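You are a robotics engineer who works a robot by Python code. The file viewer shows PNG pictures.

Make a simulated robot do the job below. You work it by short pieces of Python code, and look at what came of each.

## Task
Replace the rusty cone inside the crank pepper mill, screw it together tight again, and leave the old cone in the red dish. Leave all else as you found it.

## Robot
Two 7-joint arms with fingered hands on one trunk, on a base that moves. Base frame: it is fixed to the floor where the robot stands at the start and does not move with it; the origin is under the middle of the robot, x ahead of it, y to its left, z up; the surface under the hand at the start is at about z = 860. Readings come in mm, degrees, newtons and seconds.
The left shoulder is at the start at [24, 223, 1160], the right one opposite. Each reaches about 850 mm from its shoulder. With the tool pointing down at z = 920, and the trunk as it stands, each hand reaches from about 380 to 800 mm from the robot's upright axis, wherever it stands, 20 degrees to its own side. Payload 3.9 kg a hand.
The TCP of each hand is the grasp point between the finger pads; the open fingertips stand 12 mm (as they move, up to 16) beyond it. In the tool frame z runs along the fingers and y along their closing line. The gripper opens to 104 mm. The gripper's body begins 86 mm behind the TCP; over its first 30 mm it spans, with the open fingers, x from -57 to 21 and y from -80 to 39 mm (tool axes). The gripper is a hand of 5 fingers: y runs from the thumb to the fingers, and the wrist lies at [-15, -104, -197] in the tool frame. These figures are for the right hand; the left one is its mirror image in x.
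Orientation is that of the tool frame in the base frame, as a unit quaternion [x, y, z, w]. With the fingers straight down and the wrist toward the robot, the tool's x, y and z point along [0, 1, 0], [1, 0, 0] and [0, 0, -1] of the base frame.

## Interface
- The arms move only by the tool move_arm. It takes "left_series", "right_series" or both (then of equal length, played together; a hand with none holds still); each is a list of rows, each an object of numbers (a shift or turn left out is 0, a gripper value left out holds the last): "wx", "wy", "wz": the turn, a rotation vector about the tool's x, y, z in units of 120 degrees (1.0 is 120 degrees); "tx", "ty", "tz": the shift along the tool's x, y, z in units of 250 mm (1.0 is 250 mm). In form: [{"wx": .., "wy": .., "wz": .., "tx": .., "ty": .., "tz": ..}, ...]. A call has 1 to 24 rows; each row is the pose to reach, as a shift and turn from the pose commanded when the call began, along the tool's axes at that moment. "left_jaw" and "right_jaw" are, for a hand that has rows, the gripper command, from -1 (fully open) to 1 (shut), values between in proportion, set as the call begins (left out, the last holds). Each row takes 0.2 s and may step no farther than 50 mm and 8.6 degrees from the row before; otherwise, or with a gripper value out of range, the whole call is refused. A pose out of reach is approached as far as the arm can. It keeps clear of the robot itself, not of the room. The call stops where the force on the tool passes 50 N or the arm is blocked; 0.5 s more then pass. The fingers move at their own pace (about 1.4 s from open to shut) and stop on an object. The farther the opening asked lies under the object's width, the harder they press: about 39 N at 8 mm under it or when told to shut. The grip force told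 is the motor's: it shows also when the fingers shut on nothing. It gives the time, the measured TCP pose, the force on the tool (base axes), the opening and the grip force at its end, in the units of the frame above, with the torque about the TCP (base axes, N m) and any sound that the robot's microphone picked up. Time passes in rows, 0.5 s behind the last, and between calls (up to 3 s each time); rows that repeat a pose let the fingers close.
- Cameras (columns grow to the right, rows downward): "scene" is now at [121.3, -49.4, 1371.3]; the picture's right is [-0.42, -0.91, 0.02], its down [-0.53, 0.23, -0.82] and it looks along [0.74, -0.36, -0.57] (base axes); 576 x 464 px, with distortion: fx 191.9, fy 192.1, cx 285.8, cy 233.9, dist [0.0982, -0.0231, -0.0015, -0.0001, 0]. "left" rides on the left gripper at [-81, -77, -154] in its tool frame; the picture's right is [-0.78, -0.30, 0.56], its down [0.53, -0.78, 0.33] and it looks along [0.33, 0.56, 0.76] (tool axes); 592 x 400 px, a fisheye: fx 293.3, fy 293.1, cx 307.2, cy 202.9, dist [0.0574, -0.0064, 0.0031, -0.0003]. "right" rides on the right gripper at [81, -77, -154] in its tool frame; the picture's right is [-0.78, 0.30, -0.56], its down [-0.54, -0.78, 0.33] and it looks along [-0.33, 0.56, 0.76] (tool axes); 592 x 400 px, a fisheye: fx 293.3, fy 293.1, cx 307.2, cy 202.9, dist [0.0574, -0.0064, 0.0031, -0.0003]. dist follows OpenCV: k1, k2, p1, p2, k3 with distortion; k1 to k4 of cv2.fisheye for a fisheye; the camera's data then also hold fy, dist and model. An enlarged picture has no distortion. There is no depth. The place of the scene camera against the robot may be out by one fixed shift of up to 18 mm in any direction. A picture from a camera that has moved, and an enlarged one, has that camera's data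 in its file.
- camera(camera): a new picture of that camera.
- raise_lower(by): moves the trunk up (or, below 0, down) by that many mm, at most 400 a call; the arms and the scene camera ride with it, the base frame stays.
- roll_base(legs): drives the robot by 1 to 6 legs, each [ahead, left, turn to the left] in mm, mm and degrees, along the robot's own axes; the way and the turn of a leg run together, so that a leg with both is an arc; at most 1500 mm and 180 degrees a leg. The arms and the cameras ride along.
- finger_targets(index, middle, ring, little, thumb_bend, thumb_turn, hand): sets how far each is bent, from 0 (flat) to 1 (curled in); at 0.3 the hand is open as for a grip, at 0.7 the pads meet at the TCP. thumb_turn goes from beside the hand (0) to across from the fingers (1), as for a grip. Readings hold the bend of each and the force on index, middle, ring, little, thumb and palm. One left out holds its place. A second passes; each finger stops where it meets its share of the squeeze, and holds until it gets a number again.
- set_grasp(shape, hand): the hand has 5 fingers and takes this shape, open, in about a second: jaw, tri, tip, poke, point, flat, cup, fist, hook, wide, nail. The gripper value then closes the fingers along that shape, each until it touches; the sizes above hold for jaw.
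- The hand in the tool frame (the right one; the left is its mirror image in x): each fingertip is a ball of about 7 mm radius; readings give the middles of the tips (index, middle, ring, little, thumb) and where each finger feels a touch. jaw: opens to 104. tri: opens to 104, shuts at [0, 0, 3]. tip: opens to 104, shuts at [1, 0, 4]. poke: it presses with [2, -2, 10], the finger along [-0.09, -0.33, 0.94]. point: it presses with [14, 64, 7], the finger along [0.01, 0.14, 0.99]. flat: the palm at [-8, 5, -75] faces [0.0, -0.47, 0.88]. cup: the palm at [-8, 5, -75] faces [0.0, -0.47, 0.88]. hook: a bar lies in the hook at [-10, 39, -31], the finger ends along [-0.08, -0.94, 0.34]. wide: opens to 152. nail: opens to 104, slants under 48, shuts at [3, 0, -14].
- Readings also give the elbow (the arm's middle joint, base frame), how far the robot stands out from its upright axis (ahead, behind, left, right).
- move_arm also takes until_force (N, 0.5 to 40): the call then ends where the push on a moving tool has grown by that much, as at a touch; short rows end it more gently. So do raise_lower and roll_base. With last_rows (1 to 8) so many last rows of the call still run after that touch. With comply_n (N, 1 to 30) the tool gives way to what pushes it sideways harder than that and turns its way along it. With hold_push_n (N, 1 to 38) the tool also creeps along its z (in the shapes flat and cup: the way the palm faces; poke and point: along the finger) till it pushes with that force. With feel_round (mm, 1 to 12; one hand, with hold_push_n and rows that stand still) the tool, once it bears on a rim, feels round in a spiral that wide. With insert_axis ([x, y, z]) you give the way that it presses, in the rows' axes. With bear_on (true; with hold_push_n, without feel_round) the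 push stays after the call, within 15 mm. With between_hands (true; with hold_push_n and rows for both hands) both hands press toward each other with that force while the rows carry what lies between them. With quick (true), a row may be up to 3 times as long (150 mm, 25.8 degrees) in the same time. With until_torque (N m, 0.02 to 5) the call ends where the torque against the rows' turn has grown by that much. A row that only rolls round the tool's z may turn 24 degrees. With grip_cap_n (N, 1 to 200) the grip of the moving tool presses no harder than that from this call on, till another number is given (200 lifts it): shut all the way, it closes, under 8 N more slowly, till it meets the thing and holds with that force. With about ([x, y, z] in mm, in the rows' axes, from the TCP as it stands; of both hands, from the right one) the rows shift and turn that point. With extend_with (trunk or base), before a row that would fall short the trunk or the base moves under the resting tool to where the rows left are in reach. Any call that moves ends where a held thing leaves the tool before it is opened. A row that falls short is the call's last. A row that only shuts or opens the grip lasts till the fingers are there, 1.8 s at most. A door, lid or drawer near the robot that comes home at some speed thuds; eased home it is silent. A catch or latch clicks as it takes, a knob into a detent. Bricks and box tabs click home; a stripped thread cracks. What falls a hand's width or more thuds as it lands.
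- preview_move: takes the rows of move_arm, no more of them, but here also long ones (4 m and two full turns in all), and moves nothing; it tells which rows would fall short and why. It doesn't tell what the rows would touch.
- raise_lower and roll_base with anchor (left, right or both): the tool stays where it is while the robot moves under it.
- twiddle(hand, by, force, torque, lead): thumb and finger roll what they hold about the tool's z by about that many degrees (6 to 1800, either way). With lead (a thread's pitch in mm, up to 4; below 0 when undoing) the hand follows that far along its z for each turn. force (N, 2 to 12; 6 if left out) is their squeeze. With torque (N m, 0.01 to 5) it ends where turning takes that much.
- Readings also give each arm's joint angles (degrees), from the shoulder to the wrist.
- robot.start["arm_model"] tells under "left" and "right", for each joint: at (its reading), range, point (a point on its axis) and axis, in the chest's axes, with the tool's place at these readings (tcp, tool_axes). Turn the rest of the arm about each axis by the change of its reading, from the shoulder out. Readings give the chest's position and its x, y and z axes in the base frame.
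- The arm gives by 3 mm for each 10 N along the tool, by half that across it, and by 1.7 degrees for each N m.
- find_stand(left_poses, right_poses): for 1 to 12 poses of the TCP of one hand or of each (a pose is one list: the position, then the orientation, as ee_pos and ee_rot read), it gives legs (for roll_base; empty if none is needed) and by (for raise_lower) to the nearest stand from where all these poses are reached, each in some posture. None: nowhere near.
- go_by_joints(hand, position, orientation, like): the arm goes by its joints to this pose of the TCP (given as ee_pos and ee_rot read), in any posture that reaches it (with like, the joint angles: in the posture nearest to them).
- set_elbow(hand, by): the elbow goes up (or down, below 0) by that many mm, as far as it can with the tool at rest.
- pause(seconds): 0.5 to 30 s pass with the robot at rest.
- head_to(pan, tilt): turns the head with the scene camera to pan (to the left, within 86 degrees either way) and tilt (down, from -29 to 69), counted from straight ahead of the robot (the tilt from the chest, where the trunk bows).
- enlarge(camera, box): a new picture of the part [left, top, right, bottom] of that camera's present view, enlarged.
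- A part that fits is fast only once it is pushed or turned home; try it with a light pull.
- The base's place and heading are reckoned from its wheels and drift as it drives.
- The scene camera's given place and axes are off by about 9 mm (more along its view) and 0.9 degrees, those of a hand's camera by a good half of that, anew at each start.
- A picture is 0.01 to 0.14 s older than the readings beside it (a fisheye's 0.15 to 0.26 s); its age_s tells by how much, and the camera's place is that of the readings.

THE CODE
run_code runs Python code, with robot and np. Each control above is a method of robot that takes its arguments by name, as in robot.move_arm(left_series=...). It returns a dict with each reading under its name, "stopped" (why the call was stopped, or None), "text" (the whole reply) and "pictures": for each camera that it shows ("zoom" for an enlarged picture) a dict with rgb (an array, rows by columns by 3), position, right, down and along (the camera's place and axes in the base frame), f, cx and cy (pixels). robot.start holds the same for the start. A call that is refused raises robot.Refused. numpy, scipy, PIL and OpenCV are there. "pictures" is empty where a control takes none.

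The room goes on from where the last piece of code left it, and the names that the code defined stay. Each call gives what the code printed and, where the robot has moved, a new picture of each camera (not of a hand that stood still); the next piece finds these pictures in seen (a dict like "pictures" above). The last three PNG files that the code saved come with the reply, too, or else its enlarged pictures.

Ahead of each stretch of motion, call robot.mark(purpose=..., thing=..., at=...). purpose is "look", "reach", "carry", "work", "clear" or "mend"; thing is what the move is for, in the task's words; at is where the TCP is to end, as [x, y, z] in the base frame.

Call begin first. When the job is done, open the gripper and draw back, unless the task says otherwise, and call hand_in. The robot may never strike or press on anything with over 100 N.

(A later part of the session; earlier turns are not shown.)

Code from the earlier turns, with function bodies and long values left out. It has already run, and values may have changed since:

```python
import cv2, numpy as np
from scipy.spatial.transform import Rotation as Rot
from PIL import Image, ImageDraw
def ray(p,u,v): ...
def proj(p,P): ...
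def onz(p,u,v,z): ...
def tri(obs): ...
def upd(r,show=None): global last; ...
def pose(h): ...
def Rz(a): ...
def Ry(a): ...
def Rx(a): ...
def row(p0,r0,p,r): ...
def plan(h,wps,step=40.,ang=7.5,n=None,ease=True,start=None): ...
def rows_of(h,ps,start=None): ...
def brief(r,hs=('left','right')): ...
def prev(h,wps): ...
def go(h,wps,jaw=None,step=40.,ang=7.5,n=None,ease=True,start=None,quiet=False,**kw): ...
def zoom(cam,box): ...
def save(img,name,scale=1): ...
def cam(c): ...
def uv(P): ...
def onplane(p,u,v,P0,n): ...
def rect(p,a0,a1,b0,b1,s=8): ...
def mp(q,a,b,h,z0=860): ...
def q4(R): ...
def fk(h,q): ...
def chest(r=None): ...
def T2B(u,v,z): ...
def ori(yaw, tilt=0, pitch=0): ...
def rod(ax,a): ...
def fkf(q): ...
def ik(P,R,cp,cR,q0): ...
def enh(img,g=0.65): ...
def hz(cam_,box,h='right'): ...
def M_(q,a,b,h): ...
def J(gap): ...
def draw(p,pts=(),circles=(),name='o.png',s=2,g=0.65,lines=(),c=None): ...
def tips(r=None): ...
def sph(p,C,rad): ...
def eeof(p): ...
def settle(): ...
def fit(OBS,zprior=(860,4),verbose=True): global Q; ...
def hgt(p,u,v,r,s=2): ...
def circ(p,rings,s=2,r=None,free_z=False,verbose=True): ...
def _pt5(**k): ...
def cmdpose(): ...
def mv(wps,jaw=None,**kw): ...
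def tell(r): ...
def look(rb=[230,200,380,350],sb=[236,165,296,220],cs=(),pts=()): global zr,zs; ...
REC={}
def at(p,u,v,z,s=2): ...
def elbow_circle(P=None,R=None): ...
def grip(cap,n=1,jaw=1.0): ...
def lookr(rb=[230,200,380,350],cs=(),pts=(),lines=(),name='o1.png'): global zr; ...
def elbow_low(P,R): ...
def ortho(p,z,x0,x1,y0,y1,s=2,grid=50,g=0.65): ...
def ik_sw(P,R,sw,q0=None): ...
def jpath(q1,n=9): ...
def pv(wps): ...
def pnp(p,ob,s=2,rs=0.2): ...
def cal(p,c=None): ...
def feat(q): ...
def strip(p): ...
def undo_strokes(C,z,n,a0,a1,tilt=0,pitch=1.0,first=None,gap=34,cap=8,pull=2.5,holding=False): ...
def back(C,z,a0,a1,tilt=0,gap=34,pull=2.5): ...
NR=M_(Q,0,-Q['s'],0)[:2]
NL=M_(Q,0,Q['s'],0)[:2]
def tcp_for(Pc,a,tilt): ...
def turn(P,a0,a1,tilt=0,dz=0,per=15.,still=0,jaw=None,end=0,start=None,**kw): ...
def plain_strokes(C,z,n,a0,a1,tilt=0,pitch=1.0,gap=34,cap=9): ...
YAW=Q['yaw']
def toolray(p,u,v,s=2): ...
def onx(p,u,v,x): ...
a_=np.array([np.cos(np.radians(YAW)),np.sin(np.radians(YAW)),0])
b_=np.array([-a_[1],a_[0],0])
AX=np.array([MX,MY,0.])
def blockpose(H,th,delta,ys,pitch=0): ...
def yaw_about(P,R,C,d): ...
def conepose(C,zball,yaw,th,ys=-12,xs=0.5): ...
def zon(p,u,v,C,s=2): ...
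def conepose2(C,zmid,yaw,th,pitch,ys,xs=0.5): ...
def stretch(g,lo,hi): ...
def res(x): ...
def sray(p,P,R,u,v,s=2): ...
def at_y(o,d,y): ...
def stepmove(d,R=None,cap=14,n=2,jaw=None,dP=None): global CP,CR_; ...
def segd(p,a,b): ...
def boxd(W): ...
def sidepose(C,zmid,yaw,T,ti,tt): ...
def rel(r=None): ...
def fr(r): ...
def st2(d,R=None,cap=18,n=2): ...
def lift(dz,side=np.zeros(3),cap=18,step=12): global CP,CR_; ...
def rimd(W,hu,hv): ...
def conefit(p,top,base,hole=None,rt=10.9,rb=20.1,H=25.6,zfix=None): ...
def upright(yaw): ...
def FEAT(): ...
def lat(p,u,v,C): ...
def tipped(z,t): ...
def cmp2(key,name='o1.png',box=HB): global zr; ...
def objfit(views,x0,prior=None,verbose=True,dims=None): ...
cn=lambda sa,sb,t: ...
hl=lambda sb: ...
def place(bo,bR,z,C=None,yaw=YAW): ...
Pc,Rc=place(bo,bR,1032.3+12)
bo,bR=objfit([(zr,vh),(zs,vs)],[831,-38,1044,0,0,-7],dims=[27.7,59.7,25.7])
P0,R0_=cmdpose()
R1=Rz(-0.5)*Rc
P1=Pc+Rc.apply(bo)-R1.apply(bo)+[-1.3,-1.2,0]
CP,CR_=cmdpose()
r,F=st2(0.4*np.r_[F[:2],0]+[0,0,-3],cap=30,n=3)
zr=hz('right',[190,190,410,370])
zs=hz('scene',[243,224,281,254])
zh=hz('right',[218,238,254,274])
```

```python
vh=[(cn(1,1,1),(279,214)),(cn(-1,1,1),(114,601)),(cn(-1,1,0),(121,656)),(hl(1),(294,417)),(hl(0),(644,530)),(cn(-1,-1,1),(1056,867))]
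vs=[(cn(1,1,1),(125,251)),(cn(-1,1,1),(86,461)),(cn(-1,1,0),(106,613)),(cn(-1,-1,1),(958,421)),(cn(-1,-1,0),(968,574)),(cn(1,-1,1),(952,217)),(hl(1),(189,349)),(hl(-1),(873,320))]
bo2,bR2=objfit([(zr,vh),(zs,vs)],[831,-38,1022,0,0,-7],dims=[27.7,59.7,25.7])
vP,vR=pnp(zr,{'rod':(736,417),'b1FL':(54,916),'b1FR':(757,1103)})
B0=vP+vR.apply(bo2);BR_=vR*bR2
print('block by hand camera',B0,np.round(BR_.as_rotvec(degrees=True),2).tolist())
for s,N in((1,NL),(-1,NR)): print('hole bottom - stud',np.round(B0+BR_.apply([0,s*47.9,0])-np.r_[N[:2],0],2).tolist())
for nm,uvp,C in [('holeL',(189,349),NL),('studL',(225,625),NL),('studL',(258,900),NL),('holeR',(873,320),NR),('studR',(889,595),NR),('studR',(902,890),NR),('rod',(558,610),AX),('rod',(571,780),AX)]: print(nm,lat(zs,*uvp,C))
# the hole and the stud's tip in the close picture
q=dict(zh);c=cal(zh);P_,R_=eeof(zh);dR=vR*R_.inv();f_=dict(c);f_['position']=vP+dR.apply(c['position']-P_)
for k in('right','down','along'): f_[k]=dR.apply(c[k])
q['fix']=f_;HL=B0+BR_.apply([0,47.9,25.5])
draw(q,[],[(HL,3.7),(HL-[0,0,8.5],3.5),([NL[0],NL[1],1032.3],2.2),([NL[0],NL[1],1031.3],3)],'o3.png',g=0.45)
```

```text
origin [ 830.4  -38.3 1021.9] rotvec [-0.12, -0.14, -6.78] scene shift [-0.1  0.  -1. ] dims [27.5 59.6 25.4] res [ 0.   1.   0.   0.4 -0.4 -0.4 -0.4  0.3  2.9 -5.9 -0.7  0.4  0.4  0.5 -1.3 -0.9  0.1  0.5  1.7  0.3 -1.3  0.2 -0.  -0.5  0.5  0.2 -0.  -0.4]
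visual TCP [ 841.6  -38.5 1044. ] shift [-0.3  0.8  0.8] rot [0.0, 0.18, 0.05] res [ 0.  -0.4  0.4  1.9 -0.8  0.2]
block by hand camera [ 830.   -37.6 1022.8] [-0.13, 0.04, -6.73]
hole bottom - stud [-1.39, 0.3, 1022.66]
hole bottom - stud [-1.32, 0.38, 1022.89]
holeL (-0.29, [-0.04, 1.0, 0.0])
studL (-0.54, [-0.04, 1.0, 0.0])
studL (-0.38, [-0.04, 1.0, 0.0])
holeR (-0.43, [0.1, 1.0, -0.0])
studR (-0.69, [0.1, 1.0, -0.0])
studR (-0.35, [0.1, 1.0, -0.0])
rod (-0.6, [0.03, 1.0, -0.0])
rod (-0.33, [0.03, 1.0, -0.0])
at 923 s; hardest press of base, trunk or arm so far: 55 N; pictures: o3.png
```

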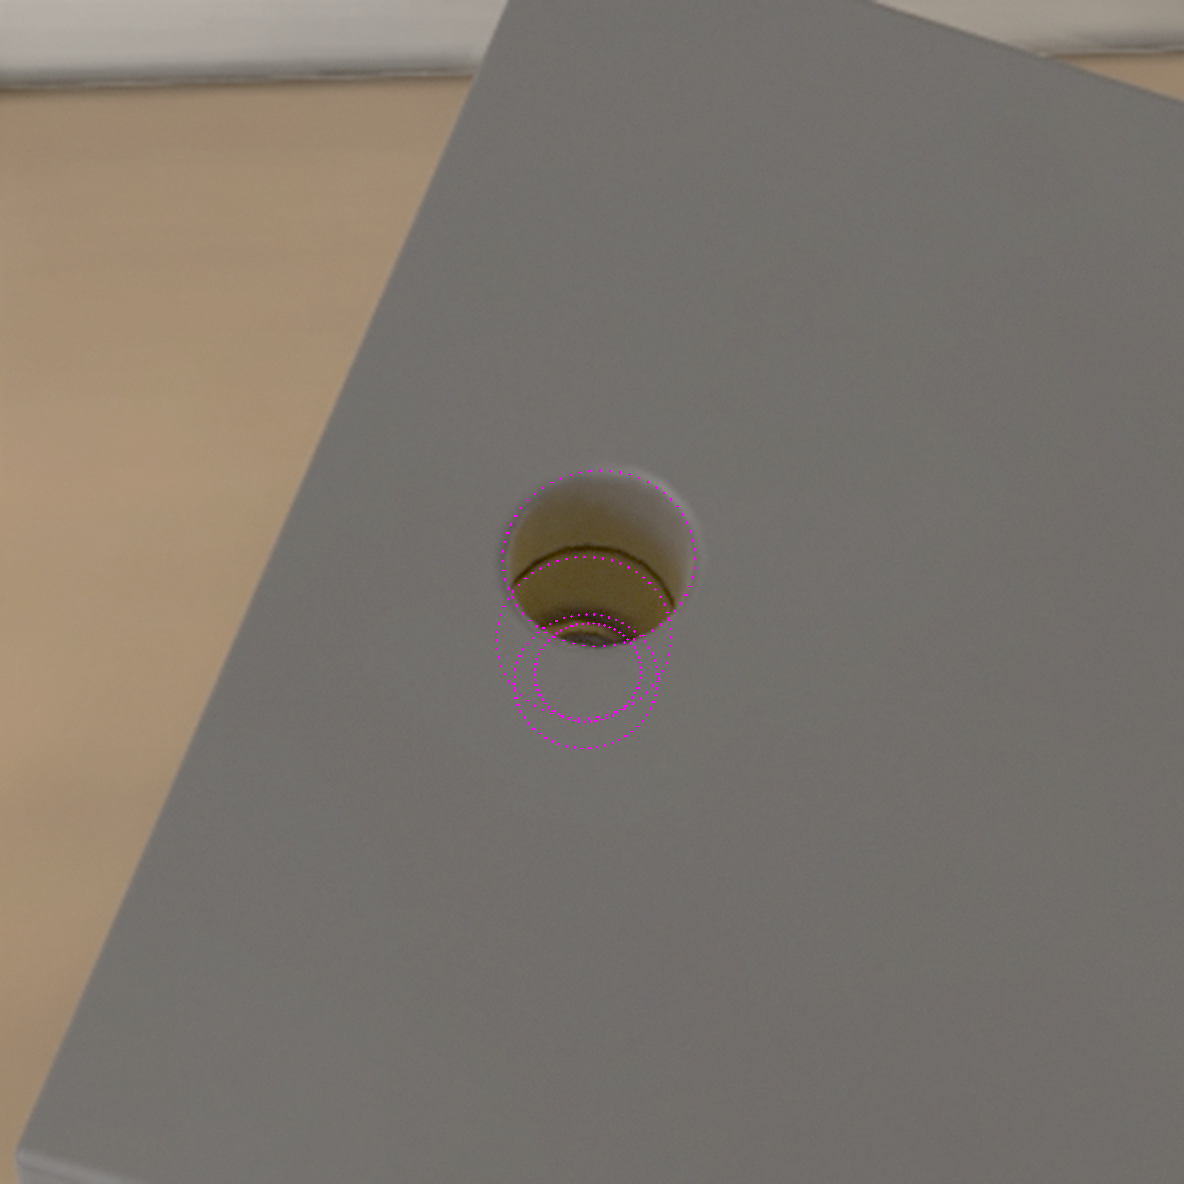

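```python
CP,CR_=cmdpose();CR_=R1;print(CP)
Pq=np.array([843.2,-39.6,1046.0])
r=mv([(np.r_[CP[:2],1045.5],R1),(Pq,R1),(Pq+[0,0,-24],R1)],step=2.5,ease=False,grip_cap_n=30);fr(r)
```

```text
[ 842.3  -39.2 1038.3]
t 926.3 stopped: None
right pos [843.0, -40.6, 1021.3] y [0.976, -0.215, 0.039] z [0.108, 0.318, -0.942] F [0.0, 0.2, -5.0] T [-0.01, -0.05, 0.03] gap 51.4 grip 12.8 ff [6.1, 6.2, 0.0, 0.1, 12.7, 0.1]
   joints [26.7, 53.6, 7.1, 71.6, 30.6, -68.7, 48.2] elbow [455.4, -220.8, 1110.0]
   settled [ 842.7  -39.5 1022. ] elbow uv [ 371. -344. 1110.] tips [7.3, 21.1, 8.6] [-5.9, -44.3, 2.3]
    ["right joints allow a turn about the tool's z of: [70.0, -80.0]", 'hardest press of base, trunk or arm so far: 55 N', 'stops so far: 1']
926.3 F [0.0, 0.2, -5.0] ff [6.1, 6.2, 0.0, 0.1, 12.7, 0.1] tips [ 7.3 21.1  8.6] [ -5.9 -44.3   2.3] bend [0.55, 0.55, 0.37, 0.4, 0.46, 1.0] n [array([-4.4,  0.5,  1.5]), array([ 7.2, -0.6,  0.8])]
at 926 s; hardest press of base, trunk or arm so far: 55 N; pictures: scene, right
```

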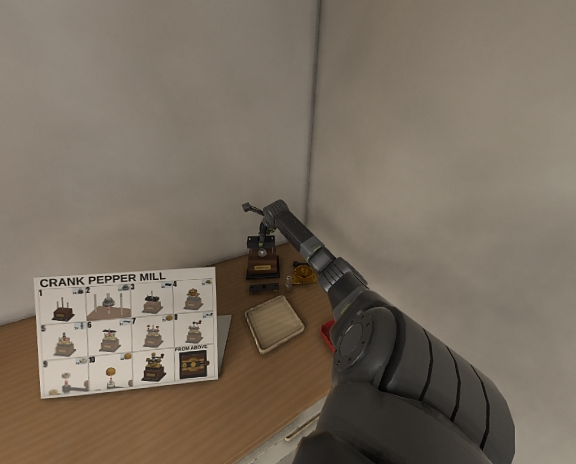

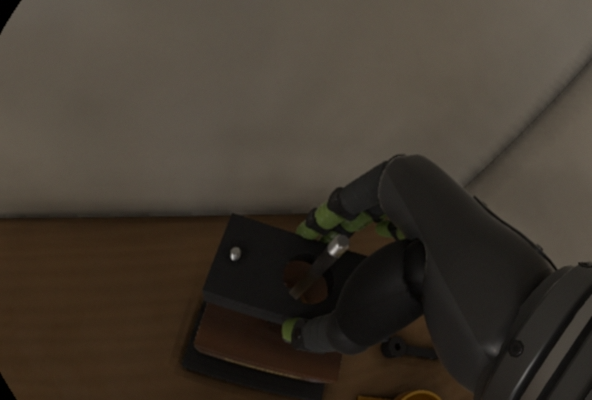

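```python
R2=Rot.from_rotvec(np.radians(1.2)*a_)*R1
Bc=Pq+R1.apply(bo)
def bp(z,R): return np.r_[Bc[:2],z]-R.apply(bo),R
r=mv([bp(990,R2),bp(938,R2)],step=5,ease=False,until_force=5,grip_cap_n=30);fr(r)
look(rb=[190,150,430,380],sb=[238,222,290,270])
```

```text
t 929.6 stopped: stopped in row 13 (right hand): the force on the tool changed by as much as was asked; the commanded pose now lies on the row's line, as far along as the tool got
right pos [843.1, -40.8, 967.6] y [0.974, -0.225, 0.036] z [0.113, 0.337, -0.935] F [-1.3, 2.0, -1.6] T [-0.01, -0.04, 0.02] gap 51.2 grip 13.2 ff [6.0, 6.3, 0.0, 0.0, 13.7, 0.1]
   joints [22.7, 50.2, 8.3, 67.7, 29.3, -60.8, 48.2] elbow [440.5, -218.7, 1091.0]
   settled [843.  -40.6 966. ] elbow uv [ 357. -338. 1091.] tips [8.2, 21.3, 7.4] [-5.9, -44.3, 2.3]
    ["right joints allow a turn about the tool's z of: [70.0, -70.0]", 'hardest press of base, trunk or arm so far: 55 N', 'stops so far: 1', "stopped in row 13 (right hand): the force on the tool changed by as much as was asked; the commanded pose now lies on the row's line, as far along as the tool got"]
929.6 F [-1.3, 2.0, -1.6] ff [6.0, 6.3, 0.0, 0.0, 13.7, 0.1] tips [ 8.2 21.3  7.4] [ -5.9 -44.3   2.3] bend [0.55, 0.55, 0.37, 0.4, 0.45, 1.0] n [array([-5.2, -0. ,  0.1]), array([ 5.4, -0.2, -0. ])]
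at 930 s; hardest press of base, trunk or arm so far: 55 N; pictures: scene, right, o1.png, o2.png
```

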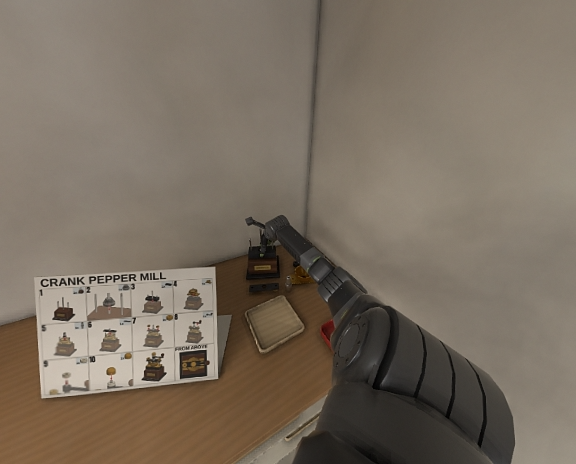

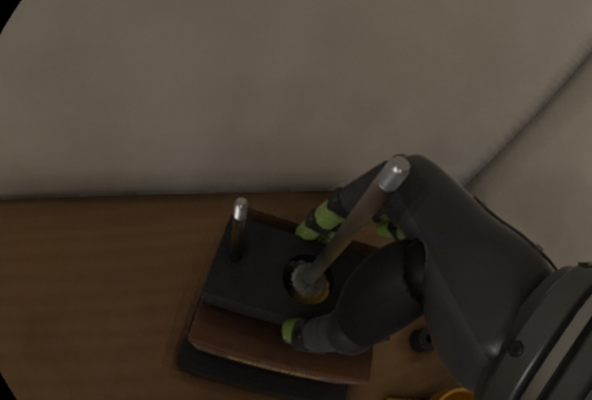

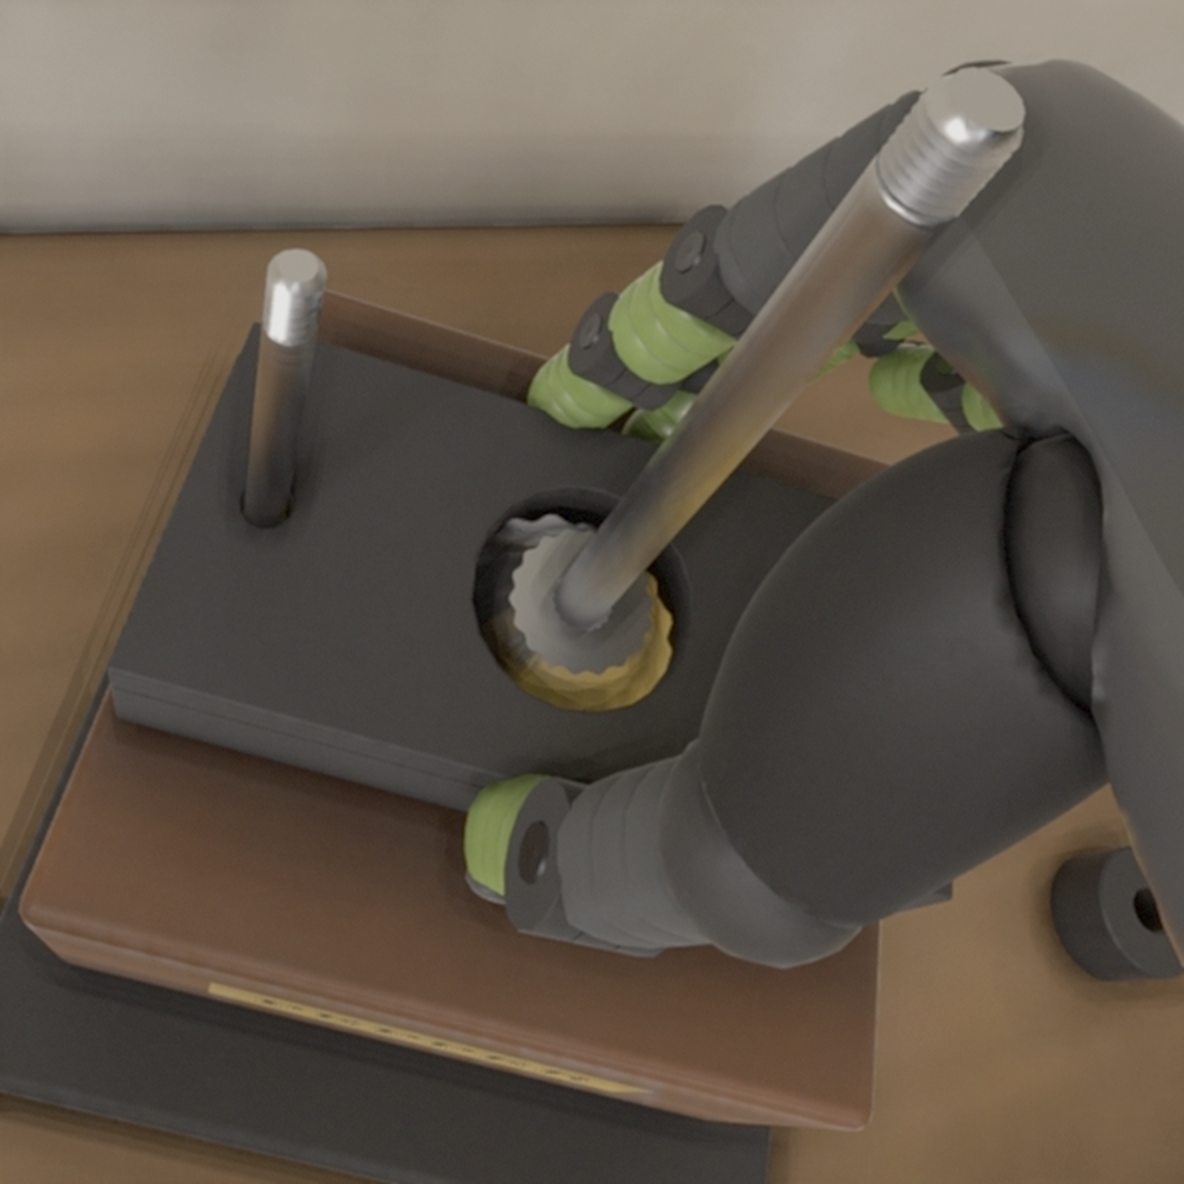

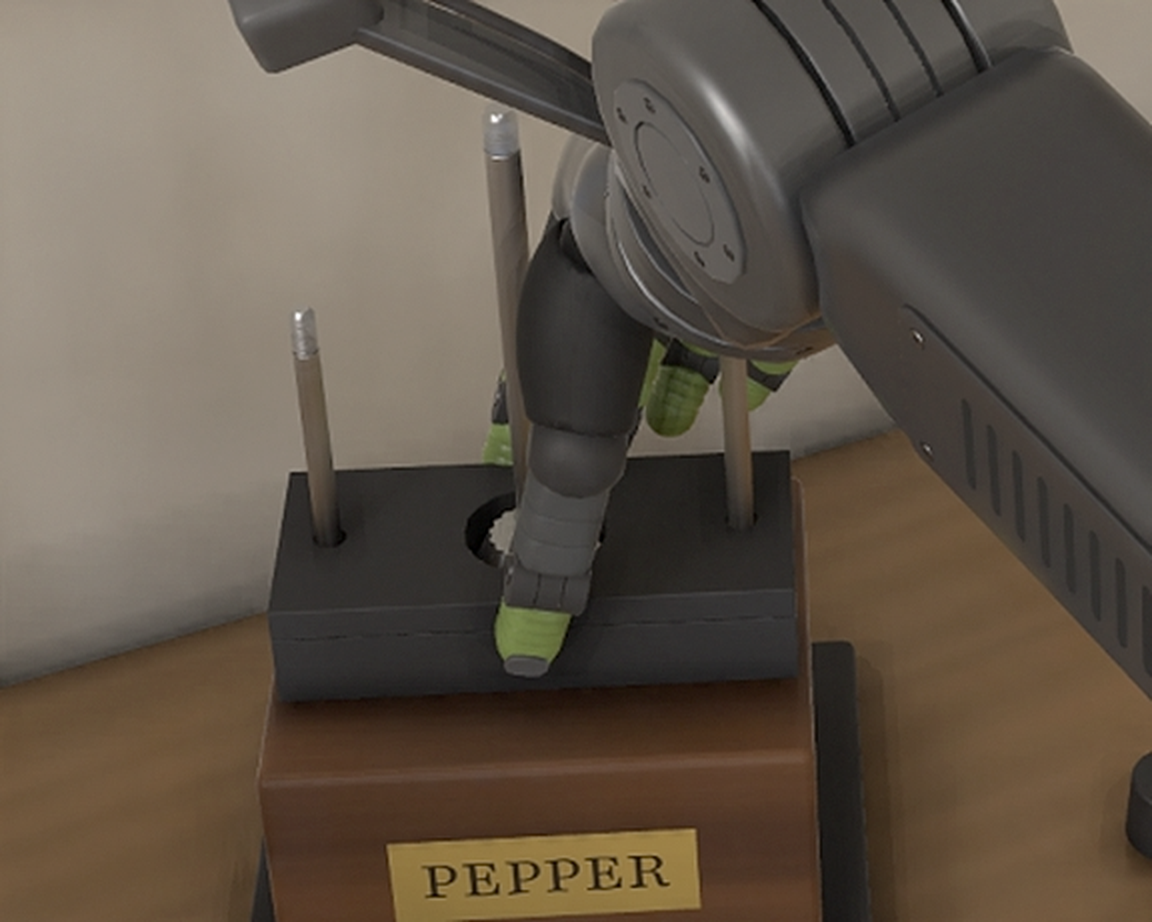

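```python
robot.mark(purpose="clear", thing="ring block", at=[835,-50,1110])
CP,CR_=cmdpose()
r,F=stepmove([0,0,0.5],cap=30,n=3,jaw=J(88));print(r['right_fingertips'],[l for l in r['text'].split('\n') if 'sound' in l or 'heard' in l])
Rh=ori(YAW,10);Ph=np.array([722.1,-205.,903.7])
r=mv([(CP+[0,0,75],CR_),(CP+[-4,-10,135],CR_),(np.array([770,-140,1085.]),Rh)],step=35,grip_cap_n=200)
r=tell(robot.set_grasp(shape='tri',hand='right'));print(r['right_fingertips'])
zs=hz('scene',[238,222,290,270]);draw(zs,[],[],'o2.png',g=0.7)
for k in ('hopper_on','hopper_above','hopper_tab','hopper_open'): print(k,{a:(b if not isinstance(b,dict) else '...') for a,b in REC[k].items() if a not in('cmd',)})
ims=[Image.fromarray(enh(REC[k]['z']['rgb'],0.65)) for k in ('hopper_on','hopper_above','hopper_tab','hopper_open')]
w,h=ims[0].size;im=Image.new('RGB',(2*w,2*h))
for i,x in enumerate(ims): im.paste(x,((i%2)*w,(i//2)*h))
im.save('o1.png')
```

```text
cz 966.5 z 965.6 F [ 0.3  0.2 -0.2] T [0.01, 0.01, -0.02] ff 0.0 0.0 gap 90.0 tips [6.0, 51.5, 3.9] [-0.7, -55.2, 2.7] dn None None 
[[6.0, 51.5, 3.9], [-10.8, 51.6, 4.5], [-28.0, 58.9, 0.5], [-43.9, 55.9, -19.2], [-0.7, -55.2, 2.7]] []
t 934.2 stopped: None
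right pos [769.4, -141.3, 1085.9] y [0.994, -0.113, -0.001] z [0.018, 0.171, -0.985] F [-0.3, -0.4, -0.7] T [-0.01, 0.02, 0.01] gap 86.2 grip 0.1 ff [0.0, 0.1, 0.1, 0.0, 0.0, 0.1]
   joints [4.4, 61.2, 32.9, 89.5, 40.2, -87.0, 36.7] elbow [424.0, -296.7, 1128.0]
   settled [ 769.6 -141.6 1086.3] elbow uv [ 319. -408. 1128.] tips [6.0, 51.5, 3.9] [-0.1, -52.2, 2.6]
    ["right joints allow a turn about the tool's z of: [120.0, -100.0]", 'hardest press of base, trunk or arm so far: 55 N', 'stops so far: 1']
t 935.1 stopped: None
right pos [769.9, -141.1, 1086.4] y [0.993, -0.115, -0.001] z [0.018, 0.171, -0.985] F [-0.5, 0.8, 0.2] T [0.0, 0.03, 0.0] gap 101.9 grip 0.1 ff [0.0, 0.0, 0.1, 0.0, 0.0, 0.1]
   joints [4.6, 61.3, 32.7, 89.3, 40.2, -87.0, 36.8] elbow [425.0, -297.9, 1130.5]
   settled [ 770.  -141.4 1086.8] tips [9.1, 59.1, 3.0] [0.2, -60.0, 2.1]
    ['hardest press of base, trunk or arm so far: 55 N', 'stops so far: 1']
[[9.1, 59.1, 3.0], [-8.9, 59.0, 3.9], [-25.5, -6.9, -50.7], [-37.0, -9.5, -56.4], [0.2, -60.0, 2.1]]
hopper_on {'z': '...', 'zs': '...', 'tips': [[9.5, 44.3, 4.2], [-8.8, 44.2, 4.1], [-25.2, -7.0, -55.9], [-36.5, -7.2, -62.1], [0.2, -45.5, 3.0]]}
hopper_above {'z': '...', 'zs': '...'}
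hopper_tab {'z': '...'}
hopper_open {'z': '...'}
at 935 s; hardest press of base, trunk or arm so far: 55 N; pictures: scene, right, o2.png, o1.png
```

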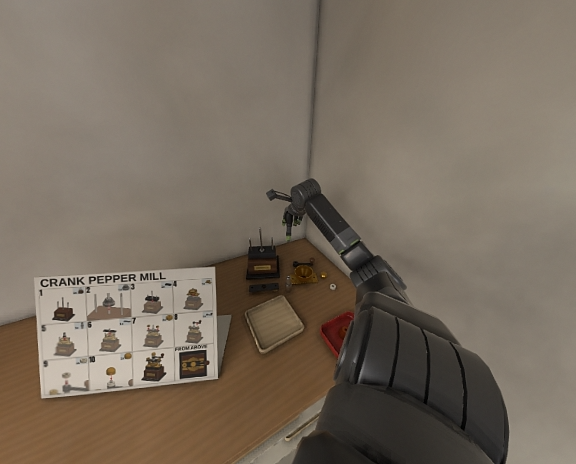

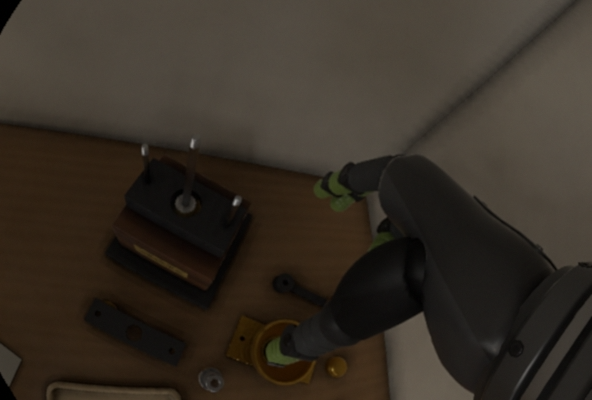

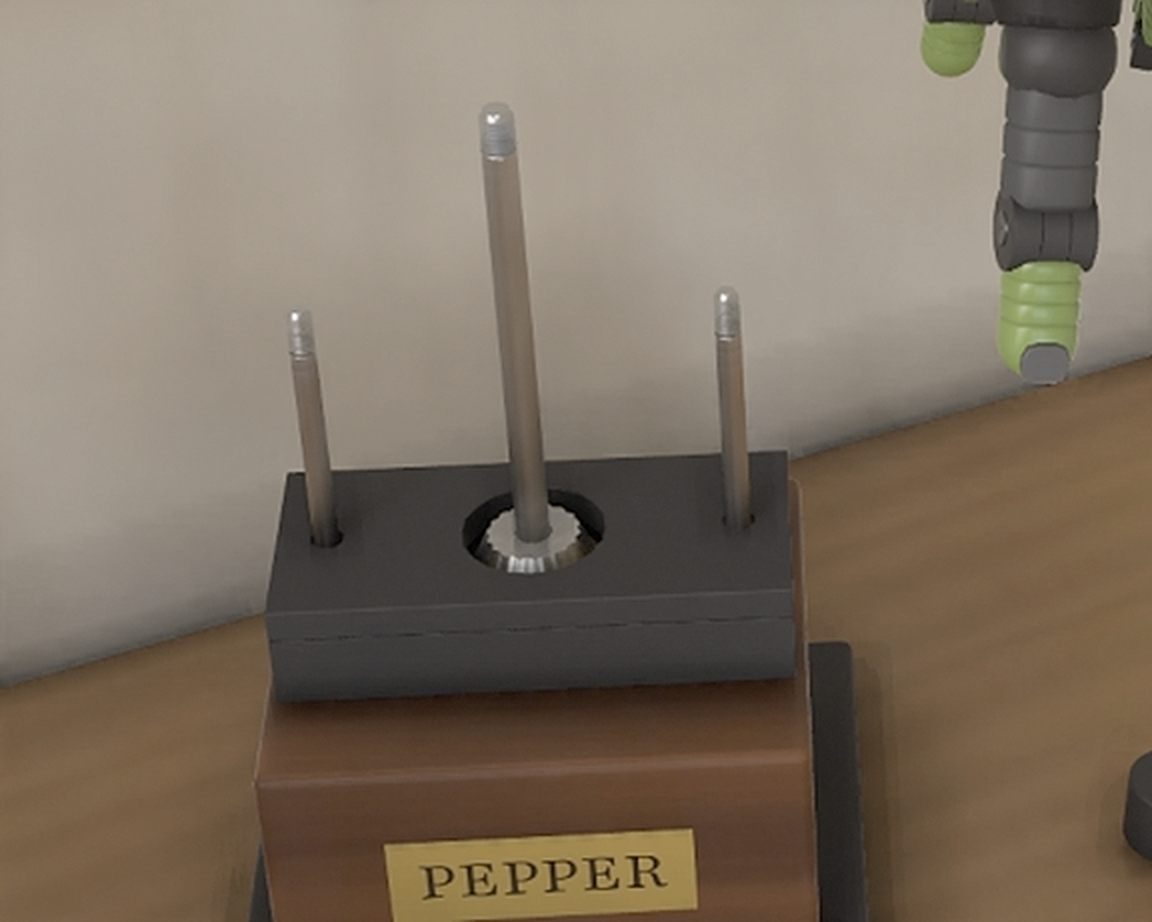

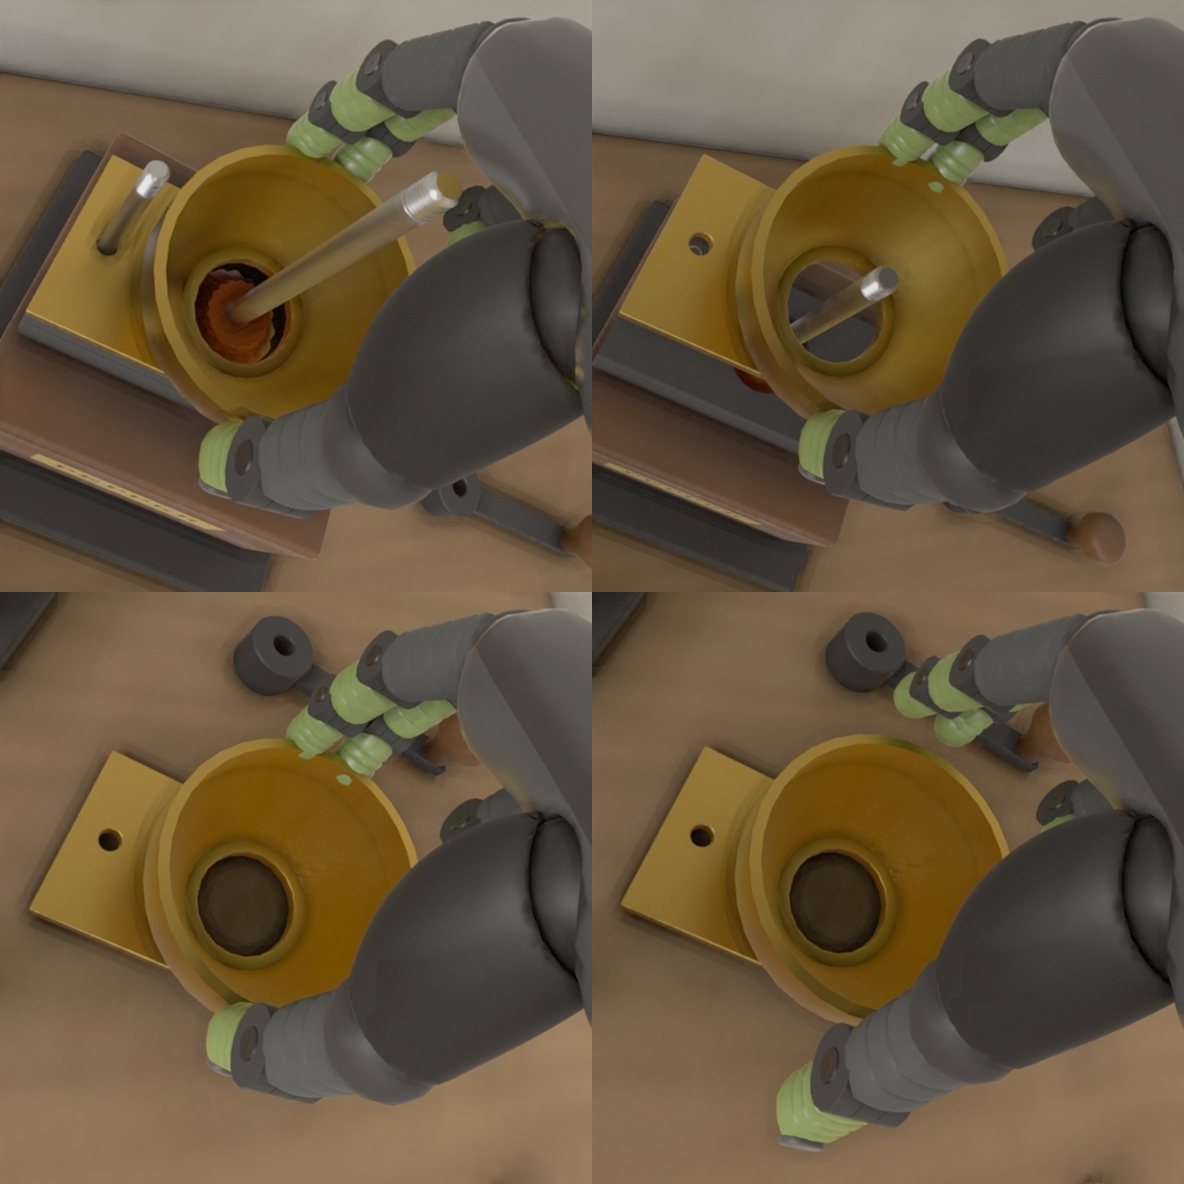

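```python
W=lambda a,b:(AX[:2]+a*a_[:2]+b*b_[:2])
for nm,u,v,C in [('block top FL',266,613,W(-27.6,59.6)),('block bot FL',278,701,W(-27.6,59.6)),('block top FR',793,590,W(-27.6,-59.6)),('block bot FR',793,678,W(-27.6,-59.6)),('block top BL',287,473,W(27.6,59.6)),('block top BR',787,451,W(27.6,-59.6)),('body FL',256,782,W(-55,62)),('body FR',813,757,W(-55,-62)),('studL',300,312,NL),('studR',727,289,NR),('rod',495,106,AX),('holeL',326,539,NL),('holeR',738,520,NR),('cone top',535,533,AX)]:
    print(nm,zon(zs,u,v,C))
zs_blk=zs
zz=hz('scene',[248,243,278,266]);draw(zz,[],[],'o2.png',g=0.6)
zr=hz('right',[110,130,260,280]);draw(zr,[],[],'o1.png',g=0.5)
```

```text
block top FL (np.float64(967.6), np.float64(3.8))
block bot FL (np.float64(942.2), np.float64(3.7))
block top FR (np.float64(967.2), np.float64(4.7))
block bot FR (np.float64(941.7), np.float64(0.9))
block top BL (np.float64(967.4), np.float64(2.1))
block top BR (np.float64(967.3), np.float64(4.0))
body FL (np.float64(941.2), np.float64(3.7))
body FR (np.float64(940.5), np.float64(7.2))
studL (np.float64(1030.5), np.float64(4.2))
studR (np.float64(1031.8), np.float64(3.3))
rod (np.float64(1081.6), np.float64(1.9))
holeL (np.float64(967.5), np.float64(1.7))
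holeR (np.float64(967.5), np.float64(2.1))
cone top (np.float64(966.4), np.float64(4.0))
at 935 s; hardest press of base, trunk or arm so far: 55 N; pictures: o2.png, o1.png
```

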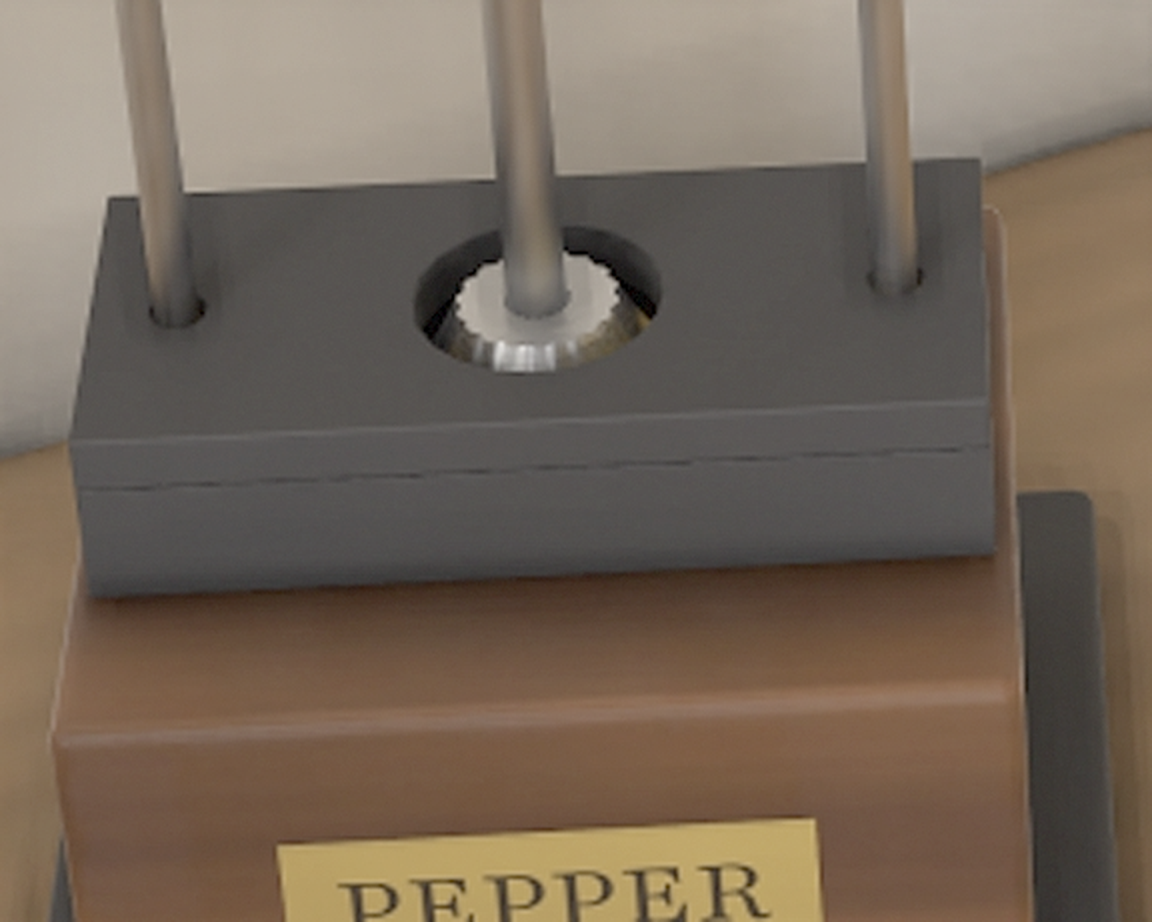

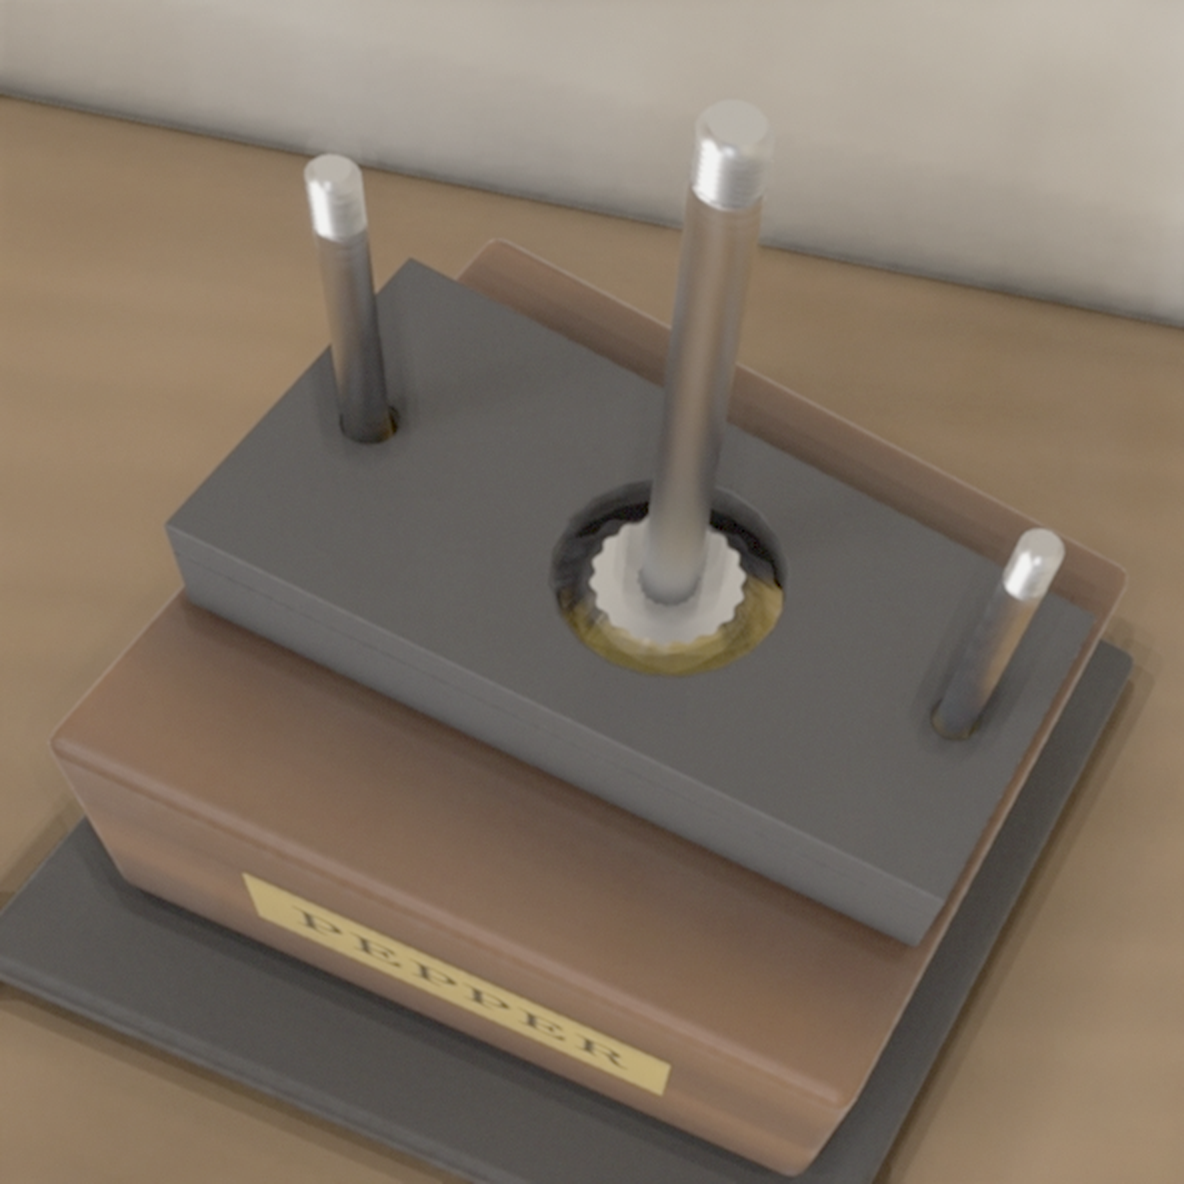

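```python
robot.mark(purpose="reach", thing="hopper", at=list(map(float,np.round(Ph))))
r=mv([(Ph+[3,4,70],Rh),(Ph+[0,0,25],Rh),(Ph,Rh)],step=35,jaw=J(97))
cmp2('hopper_open','o2.png')
r=grip(14,n=4);fr(r);print(r['right_fingertips'])
cmp2('hopper_tab')
```

```text
t 937.1 stopped: None
right pos [722.6, -206.2, 905.8] y [0.994, -0.113, -0.003] z [0.017, 0.173, -0.985] F [-0.8, 0.2, -1.1] T [-0.01, 0.0, 0.0] gap 97.9 grip 0.1 ff [0.1, 0.1, 0.1, 0.0, 0.1, 0.0]
   joints [-13.6, 39.6, 44.8, 89.6, 33.3, -67.7, 25.1] elbow [320.8, -306.4, 1034.9]
   settled [ 723.7 -205.6  906.5] elbow uv [ 217. -387. 1035.] tips [8.9, 56.0, 3.6] [0.3, -55.9, 3.5]
    ["right joints allow a turn about the tool's z of: [130.0, -100.0]", 'hardest press of base, trunk or arm so far: 55 N', 'stops so far: 1']
t 939.9 stopped: None
right pos [722.4, -205.8, 905.6] y [0.993, -0.115, -0.001] z [0.018, 0.171, -0.985] F [-0.8, 0.4, 0.9] T [0.0, 0.01, -0.02] gap 72.8 grip 13.8 ff [5.9, 6.0, 0.1, 0.1, 12.5, 0.1]
   joints [-13.5, 39.7, 44.7, 89.2, 33.3, -67.5, 25.0] elbow [324.2, -305.6, 1035.5]
   settled [ 723.8 -204.6  905.1] tips [9.6, 43.5, 4.0] [0.1, -44.3, 3.2]
    ["right joints allow a turn about the tool's z of: [130.0, -100.0]", 'hardest press of base, trunk or arm so far: 55 N', 'stops so far: 1']
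    touch [[8.5, 38.7, 4.1], [-6.6, 39.3, 5.0], None, None, [-1.7, -39.0, 3.5]] tips [[9.6, 43.5, 4.0], [-9.2, 43.1, 3.2], [-24.9, -6.1, -64.0], [-36.3, -6.7, -70.1], [0.1, -44.3, 3.2]]
939.9 F [-0.8, 0.4, 0.9] ff [5.9, 6.0, 0.1, 0.1, 12.5, 0.1] tips [ 9.6 43.5  4. ] [  0.1 -44.3   3.2] bend [0.43, 0.42, 1.0, 1.0, 0.42, 0.99] n [array([-4.9, -0.5, -0.3]), array([ 5.1, -2.3, -0.6])]
[[9.6, 43.5, 4.0], [-9.2, 43.1, 3.2], [-24.9, -6.1, -64.0], [-36.3, -6.7, -70.1], [0.1, -44.3, 3.2]]
at 940 s; hardest press of base, trunk or arm so far: 55 N; pictures: scene, right, o2.png, o1.png
```

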